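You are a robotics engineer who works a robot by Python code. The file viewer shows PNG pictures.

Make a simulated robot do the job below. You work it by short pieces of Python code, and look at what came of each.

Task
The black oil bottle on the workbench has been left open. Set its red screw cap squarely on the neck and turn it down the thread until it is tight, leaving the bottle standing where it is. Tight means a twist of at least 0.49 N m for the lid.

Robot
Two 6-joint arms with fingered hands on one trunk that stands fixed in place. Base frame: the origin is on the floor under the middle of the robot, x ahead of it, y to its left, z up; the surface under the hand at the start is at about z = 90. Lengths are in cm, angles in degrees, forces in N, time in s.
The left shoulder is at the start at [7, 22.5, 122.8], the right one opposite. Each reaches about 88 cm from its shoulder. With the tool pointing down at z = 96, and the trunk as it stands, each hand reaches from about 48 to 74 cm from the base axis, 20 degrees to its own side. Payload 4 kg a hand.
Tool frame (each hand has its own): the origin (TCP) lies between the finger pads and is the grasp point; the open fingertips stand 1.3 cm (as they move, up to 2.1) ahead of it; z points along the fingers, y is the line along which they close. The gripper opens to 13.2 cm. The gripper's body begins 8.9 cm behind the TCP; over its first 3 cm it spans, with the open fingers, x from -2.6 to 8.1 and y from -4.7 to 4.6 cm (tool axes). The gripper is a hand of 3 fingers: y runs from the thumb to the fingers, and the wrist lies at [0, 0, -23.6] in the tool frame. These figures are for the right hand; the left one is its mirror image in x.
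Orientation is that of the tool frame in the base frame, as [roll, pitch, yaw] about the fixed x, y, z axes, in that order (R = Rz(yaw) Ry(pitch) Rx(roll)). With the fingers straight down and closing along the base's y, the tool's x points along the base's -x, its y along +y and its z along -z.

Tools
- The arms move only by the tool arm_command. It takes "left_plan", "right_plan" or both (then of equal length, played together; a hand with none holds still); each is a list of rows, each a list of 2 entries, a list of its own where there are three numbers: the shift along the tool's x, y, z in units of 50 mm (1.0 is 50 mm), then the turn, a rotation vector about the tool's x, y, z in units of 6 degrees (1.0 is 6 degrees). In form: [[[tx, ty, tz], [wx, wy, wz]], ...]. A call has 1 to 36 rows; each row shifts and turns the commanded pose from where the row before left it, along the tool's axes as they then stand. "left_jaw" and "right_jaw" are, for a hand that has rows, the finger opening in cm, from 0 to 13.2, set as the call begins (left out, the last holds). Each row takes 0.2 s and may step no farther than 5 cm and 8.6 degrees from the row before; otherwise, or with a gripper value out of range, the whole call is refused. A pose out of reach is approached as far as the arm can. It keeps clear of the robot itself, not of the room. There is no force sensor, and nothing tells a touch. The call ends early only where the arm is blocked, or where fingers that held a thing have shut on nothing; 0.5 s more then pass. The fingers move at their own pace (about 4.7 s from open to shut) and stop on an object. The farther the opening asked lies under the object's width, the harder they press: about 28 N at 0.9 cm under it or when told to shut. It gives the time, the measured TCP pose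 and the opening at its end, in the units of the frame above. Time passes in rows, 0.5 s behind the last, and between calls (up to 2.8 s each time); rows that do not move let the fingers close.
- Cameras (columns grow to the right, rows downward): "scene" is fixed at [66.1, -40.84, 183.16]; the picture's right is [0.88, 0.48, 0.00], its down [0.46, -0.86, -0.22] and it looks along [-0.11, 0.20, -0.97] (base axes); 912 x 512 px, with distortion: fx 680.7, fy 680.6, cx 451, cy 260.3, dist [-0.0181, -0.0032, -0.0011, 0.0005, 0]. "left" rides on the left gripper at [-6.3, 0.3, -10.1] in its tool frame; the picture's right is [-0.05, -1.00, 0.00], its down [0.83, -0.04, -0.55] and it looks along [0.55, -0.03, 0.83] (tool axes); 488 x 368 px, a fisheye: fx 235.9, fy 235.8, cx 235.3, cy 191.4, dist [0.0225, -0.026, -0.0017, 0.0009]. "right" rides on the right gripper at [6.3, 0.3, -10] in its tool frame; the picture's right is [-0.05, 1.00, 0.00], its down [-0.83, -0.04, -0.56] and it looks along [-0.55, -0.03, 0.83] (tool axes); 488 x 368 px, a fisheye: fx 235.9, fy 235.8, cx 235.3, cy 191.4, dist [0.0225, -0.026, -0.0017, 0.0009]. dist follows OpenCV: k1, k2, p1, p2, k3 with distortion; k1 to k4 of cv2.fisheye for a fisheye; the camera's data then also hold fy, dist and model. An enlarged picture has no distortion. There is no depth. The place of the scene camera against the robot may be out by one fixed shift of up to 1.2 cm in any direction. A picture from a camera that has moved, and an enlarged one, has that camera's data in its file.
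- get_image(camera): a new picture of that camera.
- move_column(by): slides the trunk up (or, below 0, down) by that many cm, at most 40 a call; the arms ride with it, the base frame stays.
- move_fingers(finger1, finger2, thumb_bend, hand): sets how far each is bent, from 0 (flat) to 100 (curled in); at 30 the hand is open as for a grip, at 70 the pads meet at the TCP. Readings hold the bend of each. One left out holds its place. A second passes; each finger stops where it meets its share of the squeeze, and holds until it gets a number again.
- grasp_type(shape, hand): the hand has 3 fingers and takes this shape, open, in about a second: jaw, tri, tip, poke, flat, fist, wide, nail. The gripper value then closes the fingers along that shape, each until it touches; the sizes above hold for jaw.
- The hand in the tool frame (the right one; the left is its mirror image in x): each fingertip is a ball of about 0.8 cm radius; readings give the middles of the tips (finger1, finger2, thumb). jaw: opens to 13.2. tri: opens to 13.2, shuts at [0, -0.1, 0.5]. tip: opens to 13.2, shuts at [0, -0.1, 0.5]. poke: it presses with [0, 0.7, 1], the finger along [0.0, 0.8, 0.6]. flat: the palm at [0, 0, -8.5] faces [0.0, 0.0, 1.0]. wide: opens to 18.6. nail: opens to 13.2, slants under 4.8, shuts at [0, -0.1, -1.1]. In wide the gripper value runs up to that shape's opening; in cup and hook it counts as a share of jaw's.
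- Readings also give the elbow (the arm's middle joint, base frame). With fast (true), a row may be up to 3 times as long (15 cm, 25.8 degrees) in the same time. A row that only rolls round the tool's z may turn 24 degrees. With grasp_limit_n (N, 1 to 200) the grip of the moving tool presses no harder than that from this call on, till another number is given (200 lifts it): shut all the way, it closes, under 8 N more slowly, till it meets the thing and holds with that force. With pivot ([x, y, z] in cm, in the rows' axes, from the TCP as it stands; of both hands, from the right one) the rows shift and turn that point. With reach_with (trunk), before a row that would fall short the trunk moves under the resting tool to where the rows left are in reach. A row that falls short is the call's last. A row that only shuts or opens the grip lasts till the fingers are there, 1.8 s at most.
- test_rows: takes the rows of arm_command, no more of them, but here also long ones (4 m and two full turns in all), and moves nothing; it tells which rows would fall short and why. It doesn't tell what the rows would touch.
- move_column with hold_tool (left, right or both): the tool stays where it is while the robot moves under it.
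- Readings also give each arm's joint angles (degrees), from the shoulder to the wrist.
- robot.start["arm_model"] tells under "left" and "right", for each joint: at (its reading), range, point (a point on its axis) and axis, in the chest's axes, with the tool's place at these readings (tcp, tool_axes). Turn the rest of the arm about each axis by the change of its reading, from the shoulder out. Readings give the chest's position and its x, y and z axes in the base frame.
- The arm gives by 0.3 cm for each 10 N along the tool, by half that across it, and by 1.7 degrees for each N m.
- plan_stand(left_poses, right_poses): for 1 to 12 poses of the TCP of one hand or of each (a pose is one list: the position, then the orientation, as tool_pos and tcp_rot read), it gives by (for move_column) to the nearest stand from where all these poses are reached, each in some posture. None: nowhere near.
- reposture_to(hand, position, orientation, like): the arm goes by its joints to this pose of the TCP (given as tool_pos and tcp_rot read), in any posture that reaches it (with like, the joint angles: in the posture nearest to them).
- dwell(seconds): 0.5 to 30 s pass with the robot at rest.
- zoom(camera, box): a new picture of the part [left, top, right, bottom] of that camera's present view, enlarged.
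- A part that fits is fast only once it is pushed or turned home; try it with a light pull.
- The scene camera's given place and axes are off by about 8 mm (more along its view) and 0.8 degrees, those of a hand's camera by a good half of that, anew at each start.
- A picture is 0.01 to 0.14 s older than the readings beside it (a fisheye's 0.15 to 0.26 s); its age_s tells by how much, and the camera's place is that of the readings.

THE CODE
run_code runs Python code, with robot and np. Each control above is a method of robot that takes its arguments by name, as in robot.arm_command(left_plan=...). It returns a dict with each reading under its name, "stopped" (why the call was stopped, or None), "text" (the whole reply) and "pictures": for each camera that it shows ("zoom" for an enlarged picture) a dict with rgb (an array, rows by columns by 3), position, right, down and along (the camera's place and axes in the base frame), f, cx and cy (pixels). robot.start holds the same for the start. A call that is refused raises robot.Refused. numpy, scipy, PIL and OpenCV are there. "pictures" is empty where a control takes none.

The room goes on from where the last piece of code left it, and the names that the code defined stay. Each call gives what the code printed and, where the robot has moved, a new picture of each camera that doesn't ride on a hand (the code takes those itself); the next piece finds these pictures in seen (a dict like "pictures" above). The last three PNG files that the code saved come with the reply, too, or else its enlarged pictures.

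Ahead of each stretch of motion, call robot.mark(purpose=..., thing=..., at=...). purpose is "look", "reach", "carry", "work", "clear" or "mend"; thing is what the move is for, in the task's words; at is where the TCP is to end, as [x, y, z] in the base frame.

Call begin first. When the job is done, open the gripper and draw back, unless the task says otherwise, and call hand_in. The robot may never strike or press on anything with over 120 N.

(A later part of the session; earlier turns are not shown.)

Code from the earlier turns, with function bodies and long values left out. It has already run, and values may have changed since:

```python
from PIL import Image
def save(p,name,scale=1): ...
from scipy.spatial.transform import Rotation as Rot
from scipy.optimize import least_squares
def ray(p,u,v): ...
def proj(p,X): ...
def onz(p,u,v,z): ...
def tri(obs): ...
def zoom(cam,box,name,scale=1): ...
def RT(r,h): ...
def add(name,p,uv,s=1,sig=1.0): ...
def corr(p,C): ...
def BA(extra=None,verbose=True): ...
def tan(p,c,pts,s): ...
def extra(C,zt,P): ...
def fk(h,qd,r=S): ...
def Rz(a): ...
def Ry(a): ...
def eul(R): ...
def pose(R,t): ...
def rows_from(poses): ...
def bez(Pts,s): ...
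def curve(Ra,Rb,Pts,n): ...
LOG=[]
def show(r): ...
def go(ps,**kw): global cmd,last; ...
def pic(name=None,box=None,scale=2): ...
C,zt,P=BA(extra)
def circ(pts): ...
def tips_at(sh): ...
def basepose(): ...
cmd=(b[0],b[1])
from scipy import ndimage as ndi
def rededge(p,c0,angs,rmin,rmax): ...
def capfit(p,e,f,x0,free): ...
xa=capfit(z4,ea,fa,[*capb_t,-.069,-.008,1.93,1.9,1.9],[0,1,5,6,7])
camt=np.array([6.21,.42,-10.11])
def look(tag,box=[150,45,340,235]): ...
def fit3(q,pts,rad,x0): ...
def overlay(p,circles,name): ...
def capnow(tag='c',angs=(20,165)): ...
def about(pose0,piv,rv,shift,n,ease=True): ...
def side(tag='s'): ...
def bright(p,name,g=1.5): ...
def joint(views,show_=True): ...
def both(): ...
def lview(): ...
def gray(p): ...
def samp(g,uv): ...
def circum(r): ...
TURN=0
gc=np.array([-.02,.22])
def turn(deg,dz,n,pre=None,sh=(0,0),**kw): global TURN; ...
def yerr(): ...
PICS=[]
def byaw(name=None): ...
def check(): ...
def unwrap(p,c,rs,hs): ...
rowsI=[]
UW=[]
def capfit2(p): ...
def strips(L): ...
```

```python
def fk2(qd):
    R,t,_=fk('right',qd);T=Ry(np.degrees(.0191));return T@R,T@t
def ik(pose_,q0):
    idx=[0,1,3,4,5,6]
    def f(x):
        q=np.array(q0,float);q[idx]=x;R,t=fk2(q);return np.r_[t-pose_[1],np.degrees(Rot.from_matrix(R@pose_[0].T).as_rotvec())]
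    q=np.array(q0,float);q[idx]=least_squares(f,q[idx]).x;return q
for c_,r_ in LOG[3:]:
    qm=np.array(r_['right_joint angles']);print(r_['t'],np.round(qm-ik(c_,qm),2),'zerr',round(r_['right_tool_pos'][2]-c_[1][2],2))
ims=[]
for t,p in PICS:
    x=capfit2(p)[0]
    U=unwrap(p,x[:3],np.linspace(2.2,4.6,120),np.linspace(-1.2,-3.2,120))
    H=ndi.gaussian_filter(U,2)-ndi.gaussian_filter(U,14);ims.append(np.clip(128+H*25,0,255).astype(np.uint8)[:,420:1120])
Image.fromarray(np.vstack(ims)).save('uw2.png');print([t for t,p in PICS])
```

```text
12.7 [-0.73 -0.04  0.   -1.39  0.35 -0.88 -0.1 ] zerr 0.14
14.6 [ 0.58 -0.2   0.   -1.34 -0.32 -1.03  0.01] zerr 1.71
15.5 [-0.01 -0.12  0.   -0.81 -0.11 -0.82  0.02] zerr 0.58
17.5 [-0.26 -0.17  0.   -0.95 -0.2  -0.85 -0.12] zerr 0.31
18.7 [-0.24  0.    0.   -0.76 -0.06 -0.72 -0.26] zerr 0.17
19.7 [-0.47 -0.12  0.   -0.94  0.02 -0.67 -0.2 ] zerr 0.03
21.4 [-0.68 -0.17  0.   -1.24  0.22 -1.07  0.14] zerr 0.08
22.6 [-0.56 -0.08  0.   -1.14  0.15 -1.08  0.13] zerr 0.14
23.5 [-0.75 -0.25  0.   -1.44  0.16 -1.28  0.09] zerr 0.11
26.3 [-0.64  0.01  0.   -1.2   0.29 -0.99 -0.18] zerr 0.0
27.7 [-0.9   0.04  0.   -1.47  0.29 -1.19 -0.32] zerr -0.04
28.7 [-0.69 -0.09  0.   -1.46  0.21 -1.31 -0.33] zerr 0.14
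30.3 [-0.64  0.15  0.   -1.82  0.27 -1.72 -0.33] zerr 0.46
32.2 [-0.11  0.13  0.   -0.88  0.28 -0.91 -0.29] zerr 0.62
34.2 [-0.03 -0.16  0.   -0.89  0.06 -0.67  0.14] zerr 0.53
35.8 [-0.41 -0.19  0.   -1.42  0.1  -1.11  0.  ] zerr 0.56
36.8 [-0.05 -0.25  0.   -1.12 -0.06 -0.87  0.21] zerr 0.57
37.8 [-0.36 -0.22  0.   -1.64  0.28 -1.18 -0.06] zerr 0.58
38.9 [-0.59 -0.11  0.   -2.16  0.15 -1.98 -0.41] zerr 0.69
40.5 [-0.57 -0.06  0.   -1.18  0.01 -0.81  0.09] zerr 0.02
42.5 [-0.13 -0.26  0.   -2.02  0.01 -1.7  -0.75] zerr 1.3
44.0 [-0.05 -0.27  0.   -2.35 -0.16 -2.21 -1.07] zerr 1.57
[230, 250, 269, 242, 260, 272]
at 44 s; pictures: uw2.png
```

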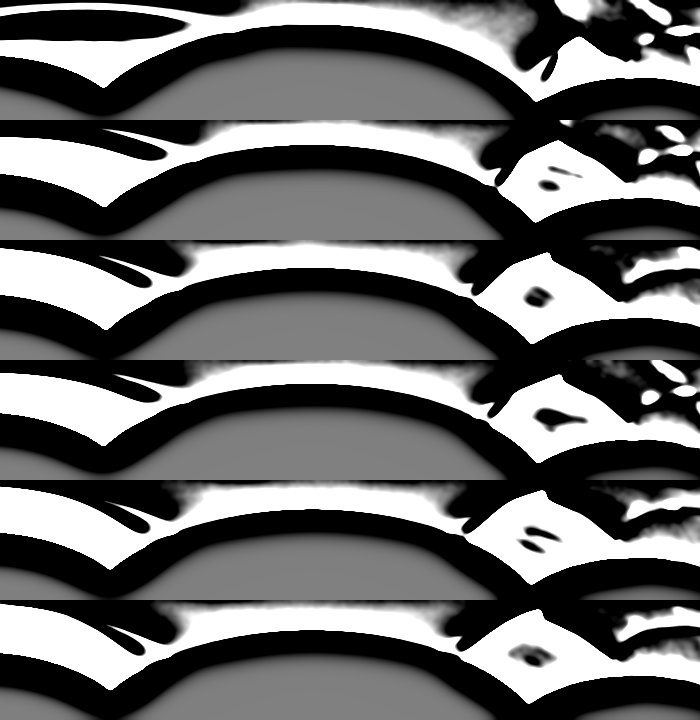

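```python
turn(9,-.05,2,pre=[.03,-.06,-.33]);y=check();strips(PICS[3:])
qm=np.array(last['right_joint angles']);print(np.round(qm-ik(cmd,qm),2))
```

```text
t 45.1 stopped None
   right_tool_pos [65.38, -32.76, 111.82]
   right_tcp_rot [179.5, -0.8, -34.9]
   right_opening 3.4
   right_bend [62.0, 60.0, 61.0]
   right_fingertips [[1.25, 2.28, 0.26], [-1.21, 2.63, 0.34], [-0.02, -2.18, 0.27]]
   right_joint angles [133.1, 11.5, 0.0, 58.7, -8.7, -72.8, 118.9]
   chest position [1.8, 0.22, 122.87]
   cmd [ 65.52  -32.993 109.96 ] [180.   0. -36.] rot err [-0.871 -0.362  1.096] chest ax [0.9999, 0.0, -0.0148]
   TURN 281
   BOTTLE yaw,du,dv [-18.879   5.46   -4.817] ncc 0.981 hand rel. bottle 262.1
   yaw lag 1.1 [-0.924 -0.301  1.085] pos err [-0.004  0.24   1.856]
242 [0.027 0.128 1.344] 0.004
260 [-0.041  0.161  1.184] 0.005
272 [-0.057  0.186  1.115] 0.004
281 [-0.083  0.186  1.06 ] 0.008
[ 0.02 -0.47  0.   -2.56 -0.23 -2.5  -1.01]
at 45 s; pictures: scene, lv.png, c.png, uw.png
```

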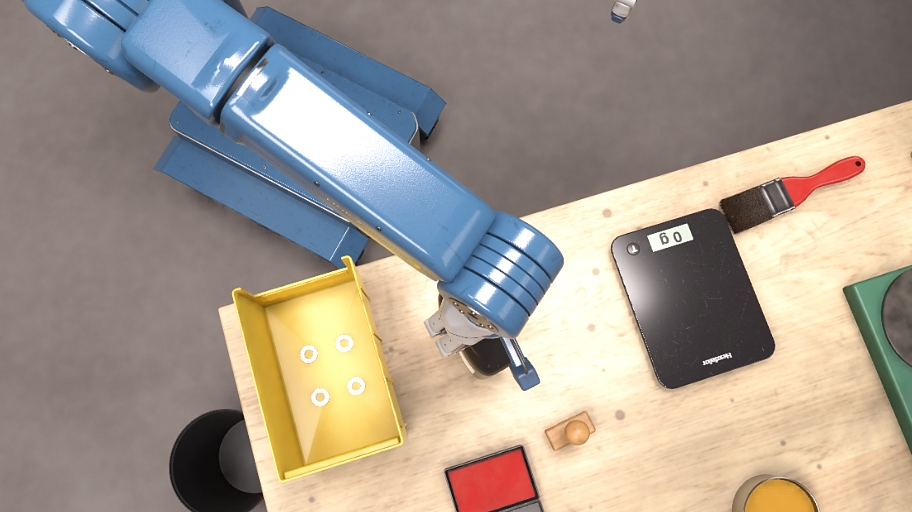

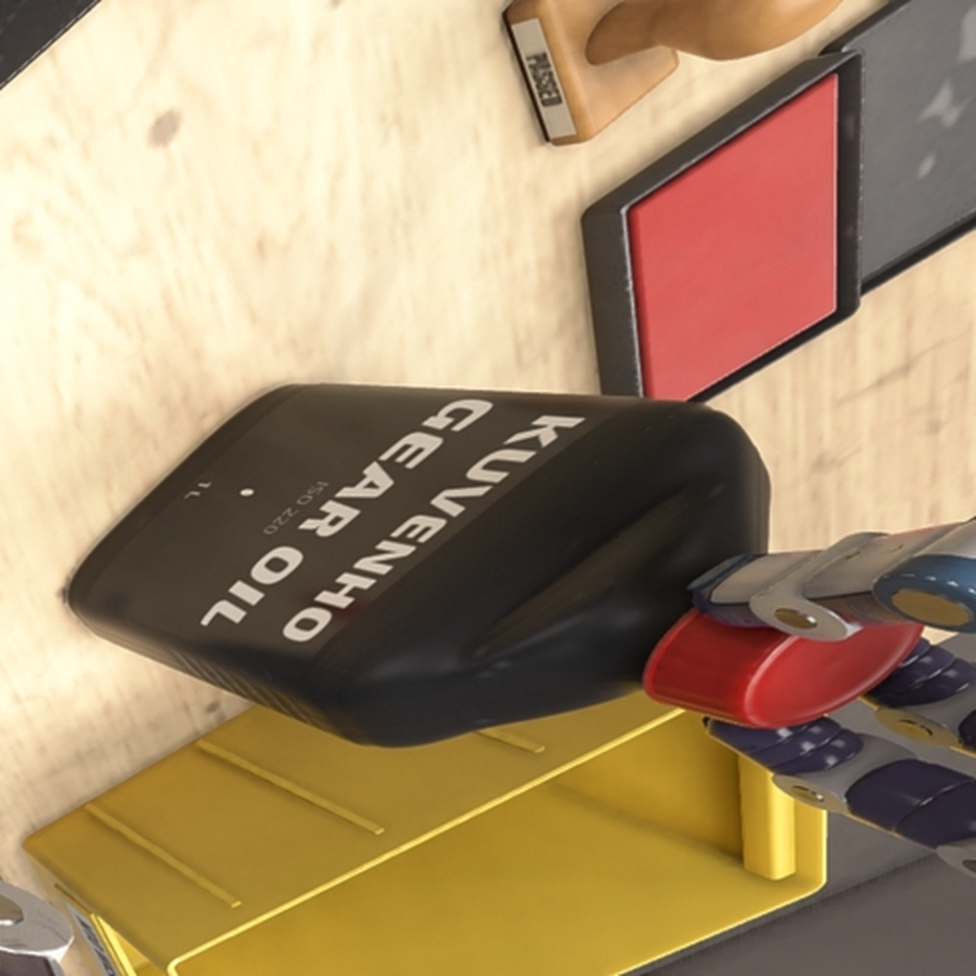

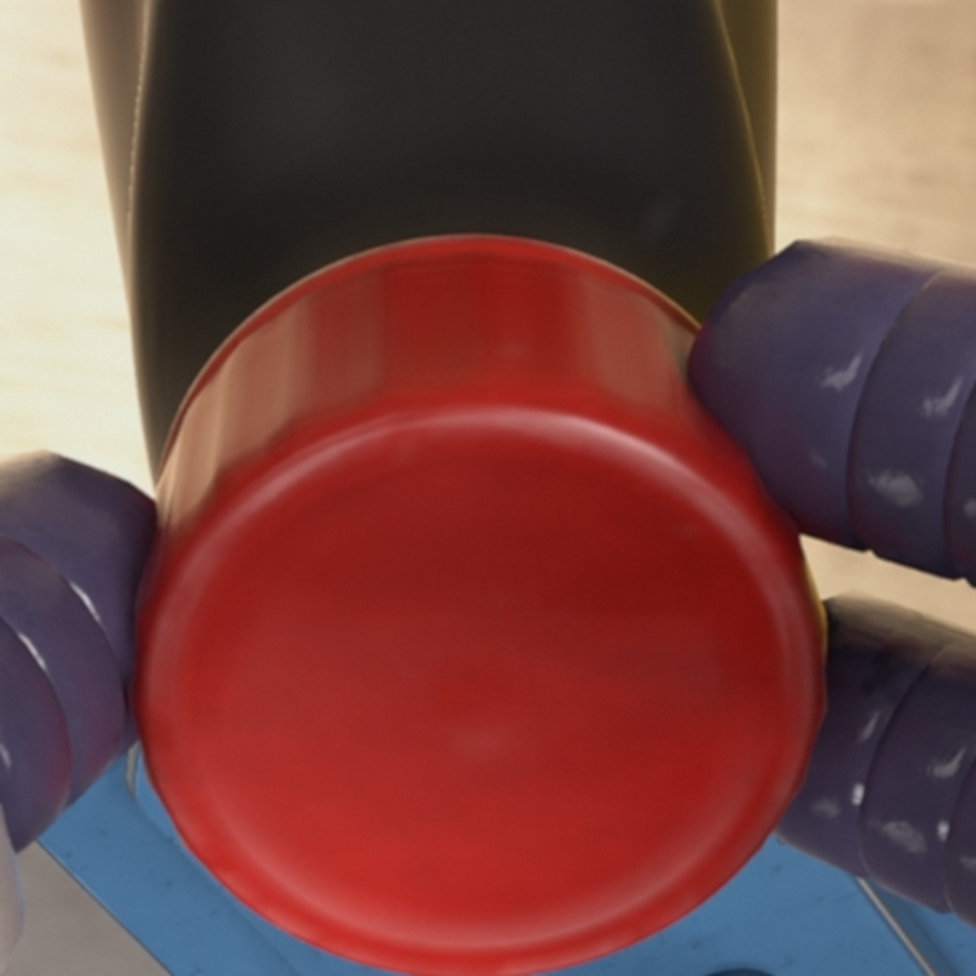

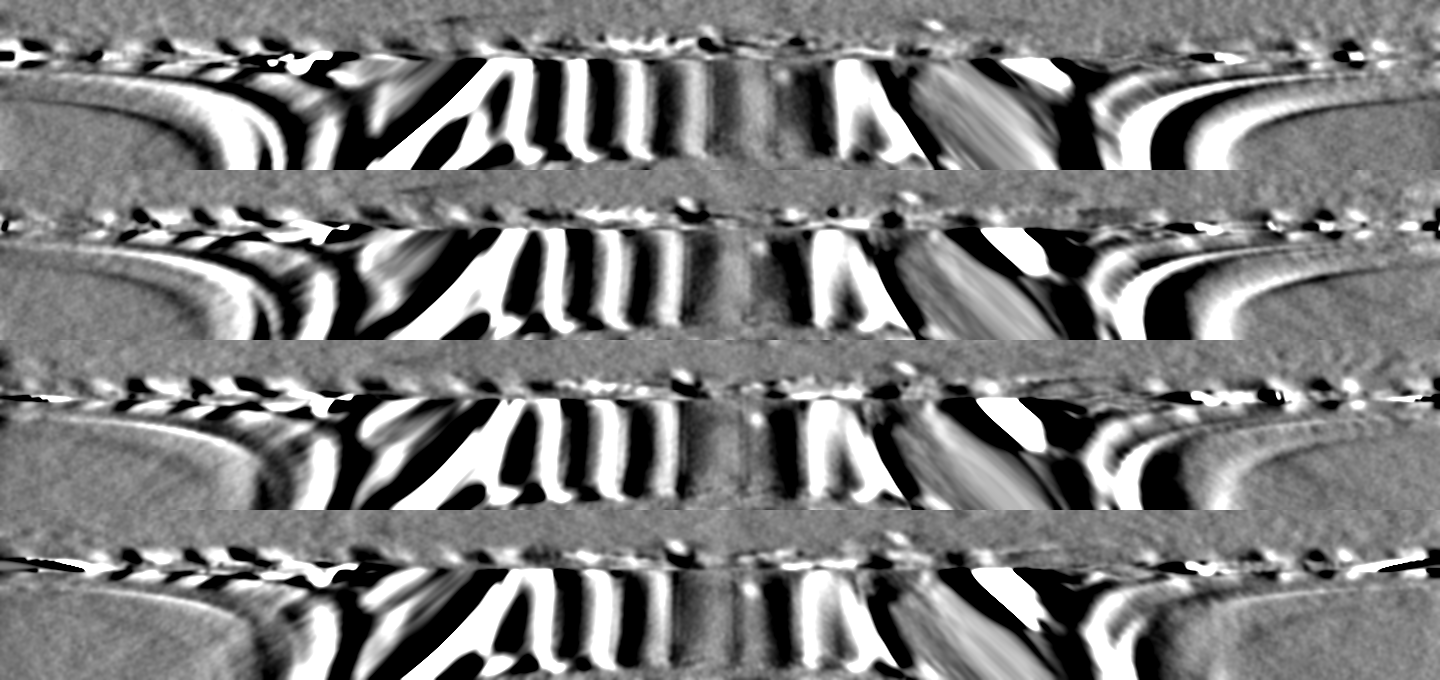

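```python
pv=cmd[1]+cmd[0]@np.r_[gc,0]
steps=[(0,[0,0,0]),(1.5,[-.04,.05,.6]),(3.5,[-.08,.12,1.35]),(5.5,[-.12,.17,1.95]),(9,[-.14,.19,2.0]),(15,[-.18,.23,2.0]),(21,[-.21,.26,2.0]),(25.5,[-.23,.28,2.0]),(27.5,[-.24,.29,2.0])]
ps=[(Rz(a)@cmd[0],pv+Rz(a)@(cmd[1]-pv)+s) for a,s in steps]
robot.mark(purpose='mend',thing='black oil bottle',at=ps[-1][1].round(1).tolist())
r=go(ps);TURN-=27.5;y=check();strips(PICS[3:])
def bedge(p):
    x=capfit2(p)[0]
    U=unwrap(p,x[:3],np.linspace(2.2,4.6,120),np.linspace(-1.2,-3.2,120))
    H=ndi.gaussian_filter(U,2)-ndi.gaussian_filter(U,14);return np.clip(128+H*25,0,255).astype(np.uint8)[:,420:1120]
Image.fromarray(np.vstack([bedge(p) for t,p in PICS[3:]])).save('uw2.png')
```

```text
t 47.7 stopped None
   right_tool_pos [65.28, -32.4, 112.09]
   right_tcp_rot [179.9, 0.5, -8.4]
   right_opening 3.24
   right_bend [61.0, 60.0, 61.0]
   right_fingertips [[1.22, 2.24, 0.39], [-1.17, 2.63, 0.49], [0.02, -2.19, 0.37]]
   right_joint angles [134.1, 11.3, 0.0, 59.5, -8.1, -73.7, 92.5]
   chest position [2.45, 0.0, 122.75]
   cmd [ 65.187 -32.654 111.96 ] [180.    0.   -8.5] rot err [-0.025  0.509  0.1  ] chest ax [0.9998, 0.0, -0.019]
   BOTTLE yaw,du,dv [ 1.134 -0.749  1.083] ncc 0.998 hand rel. bottle 254.6
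   yaw lag 0.1 [-0.064  0.487  0.131] pos err [0.177 0.353 0.097]
242 [0.027 0.128 1.344] 0.004
260 [-0.041  0.161  1.184] 0.005
272 [-0.057  0.186  1.115] 0.004
281 [-0.083  0.186  1.06 ] 0.008
253.5 [-0.091  0.182  1.28 ] 0.004
at 48 s; pictures: scene, c.png, uw.png, uw2.png
```

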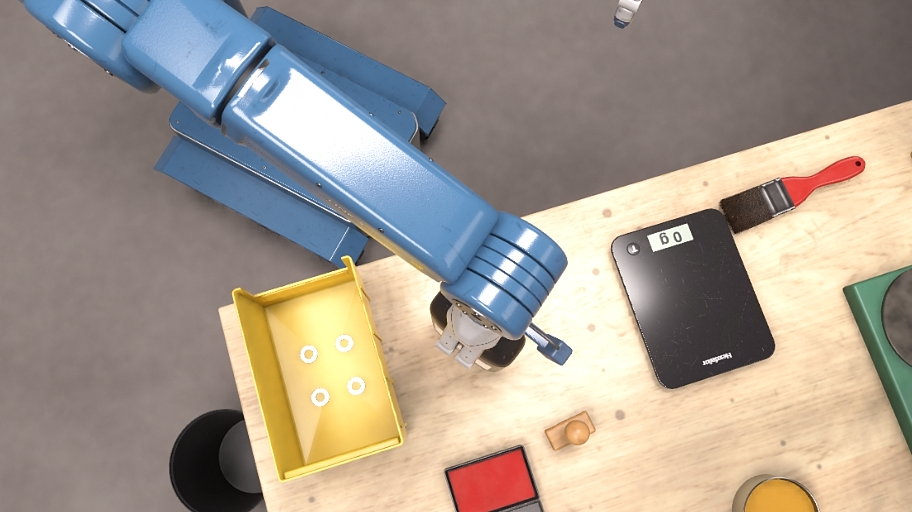

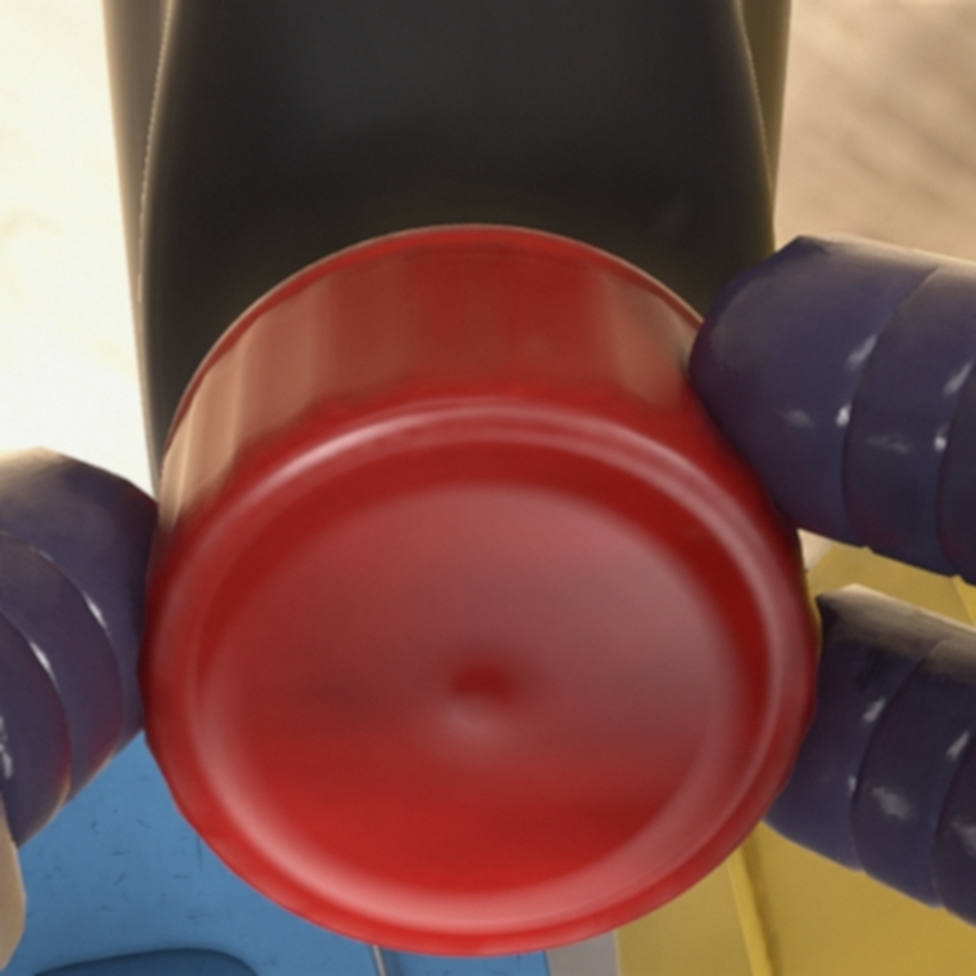

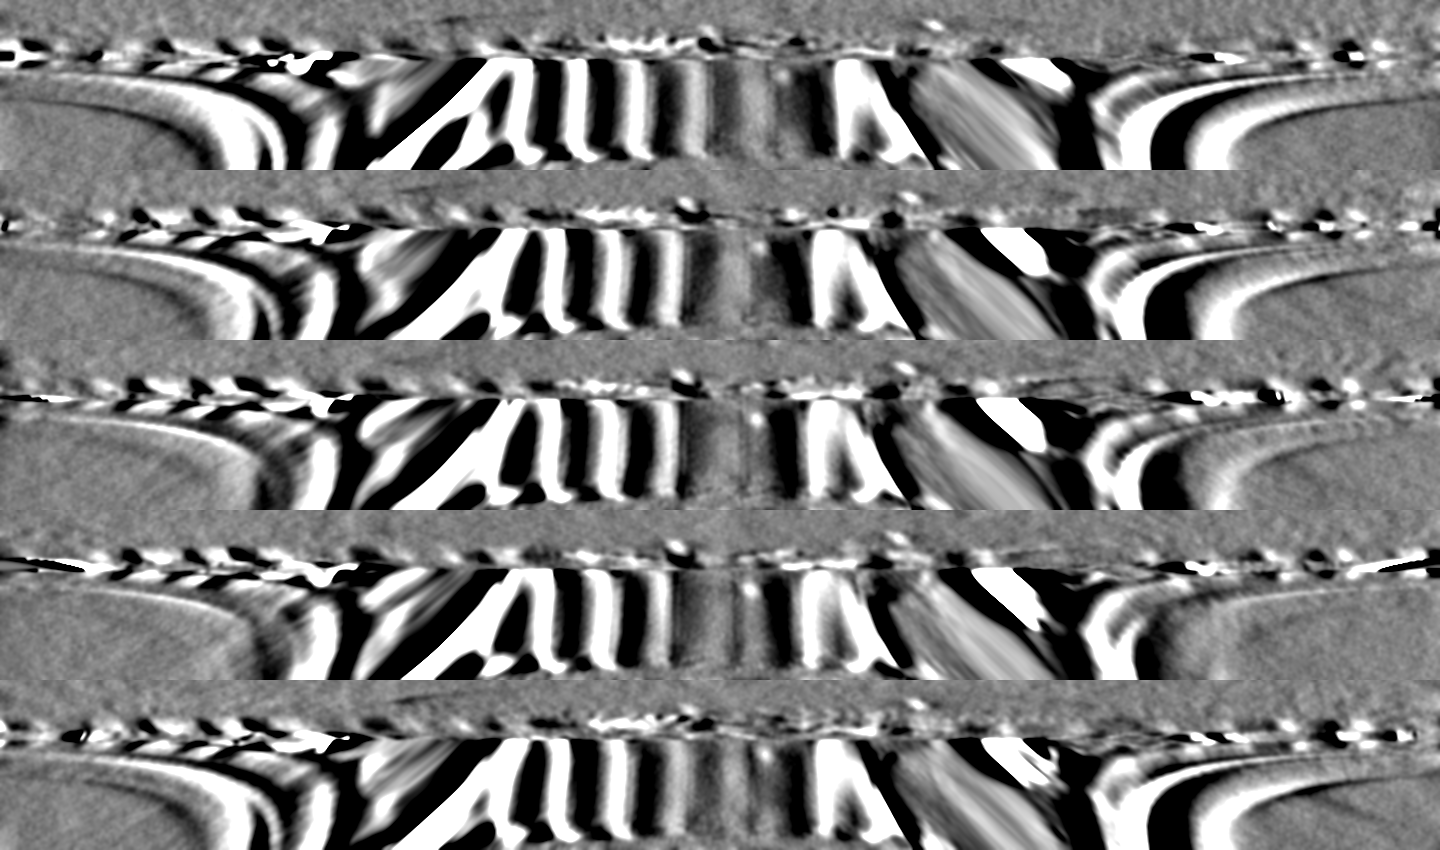

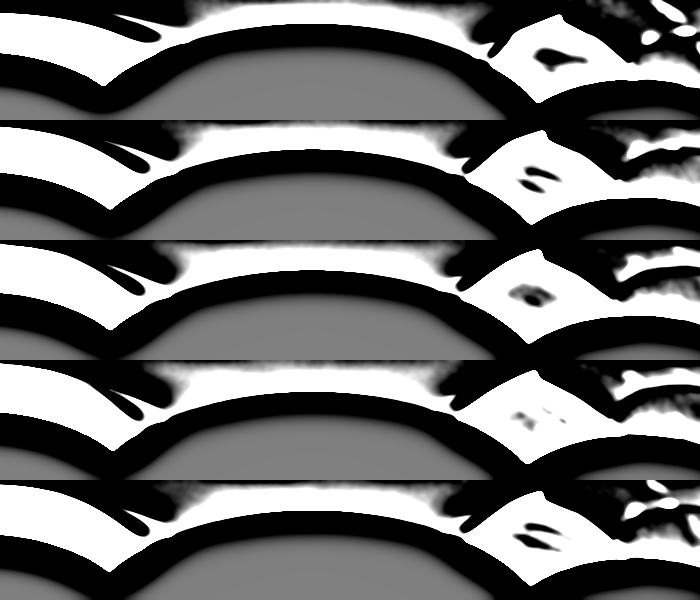

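```python
te=np.array([55.,-25,123.5])
ps=[cmd]*3+curve(cmd[0],cmd[0],[cmd[1],cmd[1]+[0,0,7],cmd[1]+[-1,1,11],te],12)
tx=robot.test_rows(right_plan=rows_from(ps))['text'];print(tx)
if tx.startswith('every'):
    robot.mark(purpose='clear',thing='red screw cap',at=te.tolist())
    r=go(ps,right_jaw=13.2);byaw('lv.png');sE=side();zsE=zoom('scene',[430,275,535,375],'zsE.png')
```

```text
every row is in reach
right fingertips at the last pose, as now bent (base frame): [[56.0, -27.4, 123.1], [53.6, -27.3, 123.0], [55.5, -22.8, 123.1]]
t 52.9 stopped None
   right_tool_pos [55.27, -24.76, 123.53]
   right_tcp_rot [179.9, 0.3, -8.4]
   right_opening 13.19
   right_bend [30.0, 30.0, 30.0]
   right_fingertips [[1.18, 7.42, 0.53], [-1.21, 7.42, 0.46], [0.0, -7.57, 0.37]]
   right_joint angles [159.9, 3.5, 0.0, 82.1, -3.3, -77.0, 97.9]
   chest position [2.47, 0.01, 122.75]
   cmd [ 55.  -25.  123.5] [180.    0.   -8.5] rot err [-0.055  0.311  0.1  ] chest ax [0.9998, 0.0, -0.0191]
   BOTTLE yaw,du,dv [ 1.462 -0.989  1.459] ncc 0.996 hand rel. bottle 255.0
at 53 s; pictures: scene, lv.png, s.png, zsE.png
```

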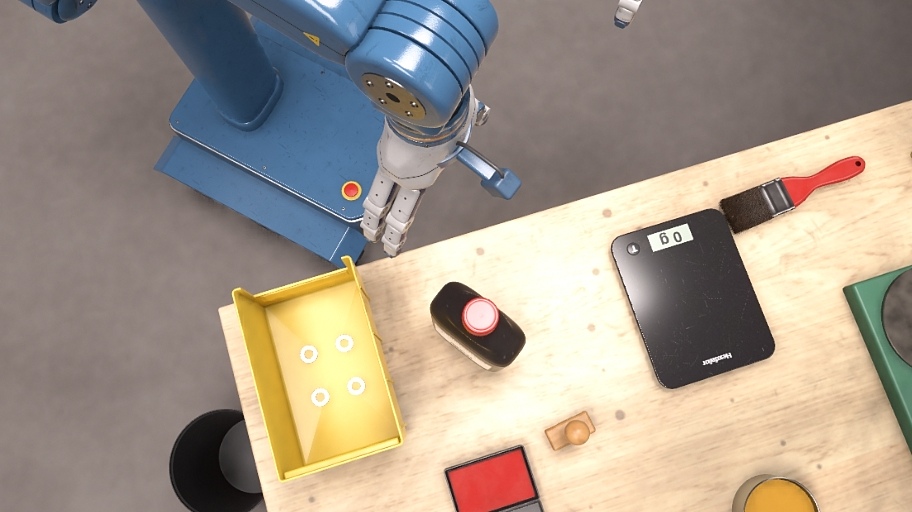

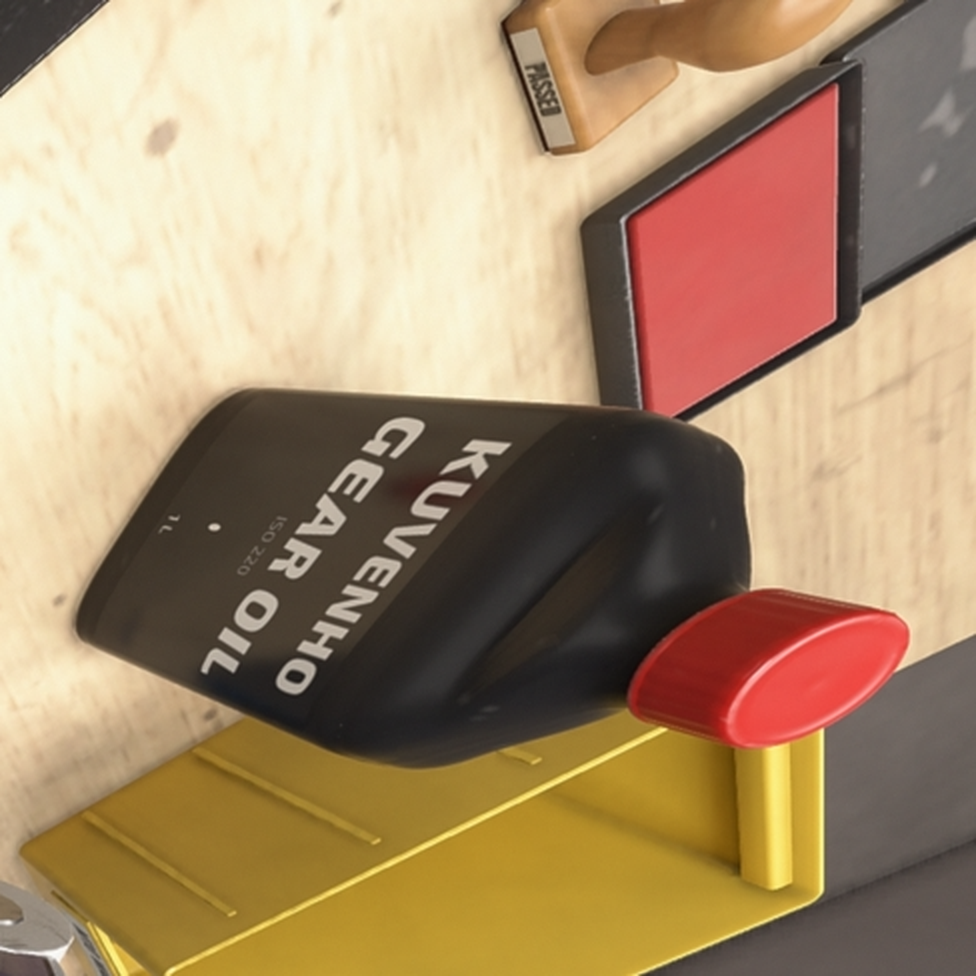

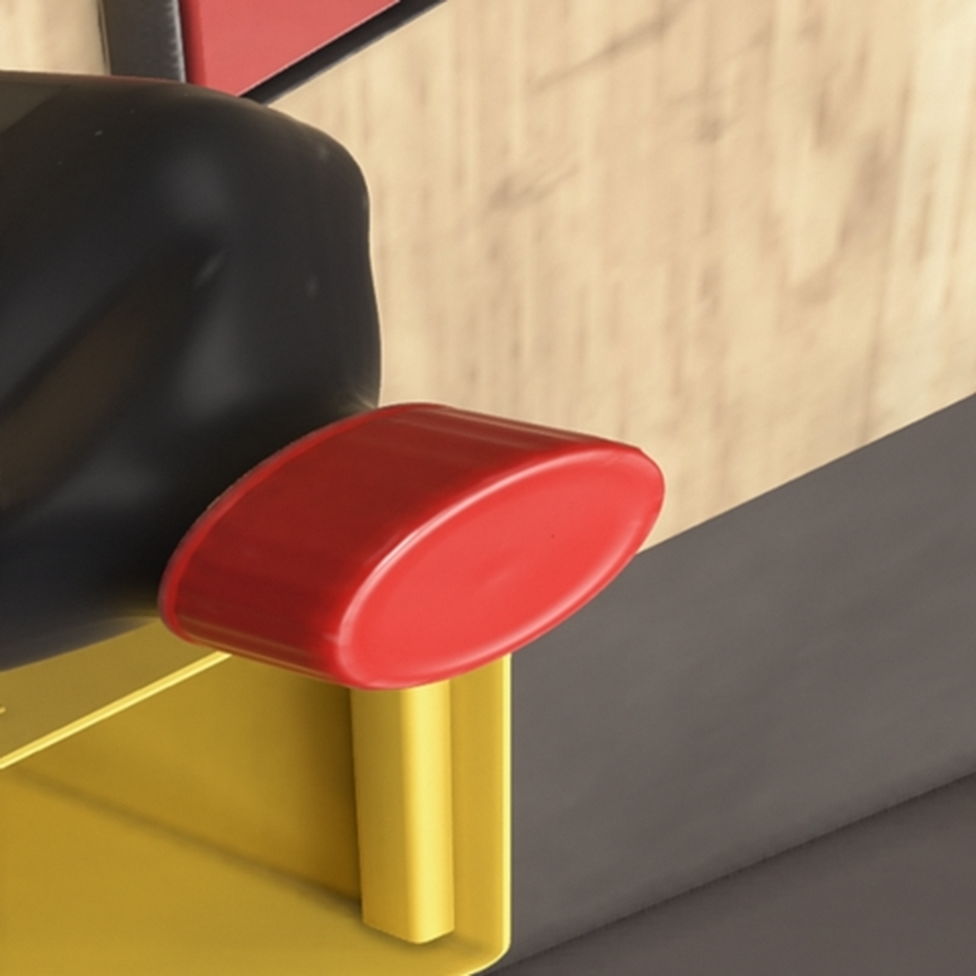

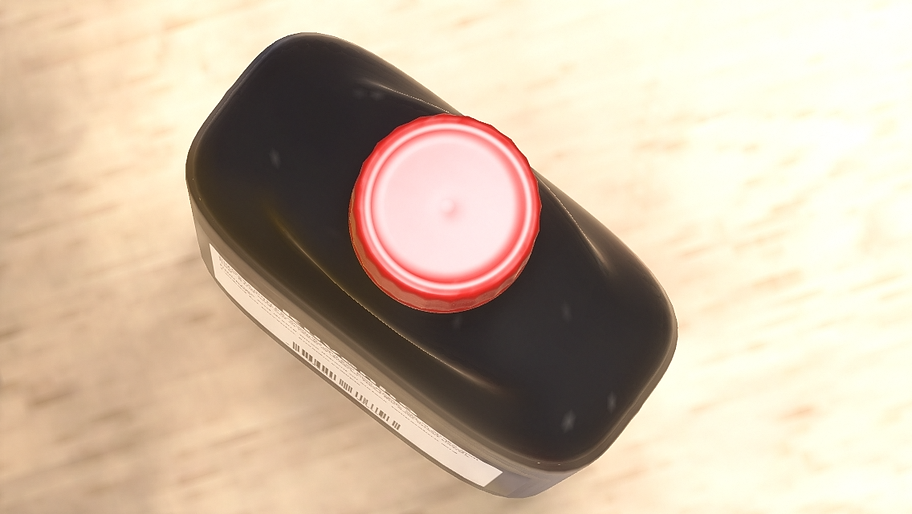

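Request:
hand_in()

```text
Handed in.
```

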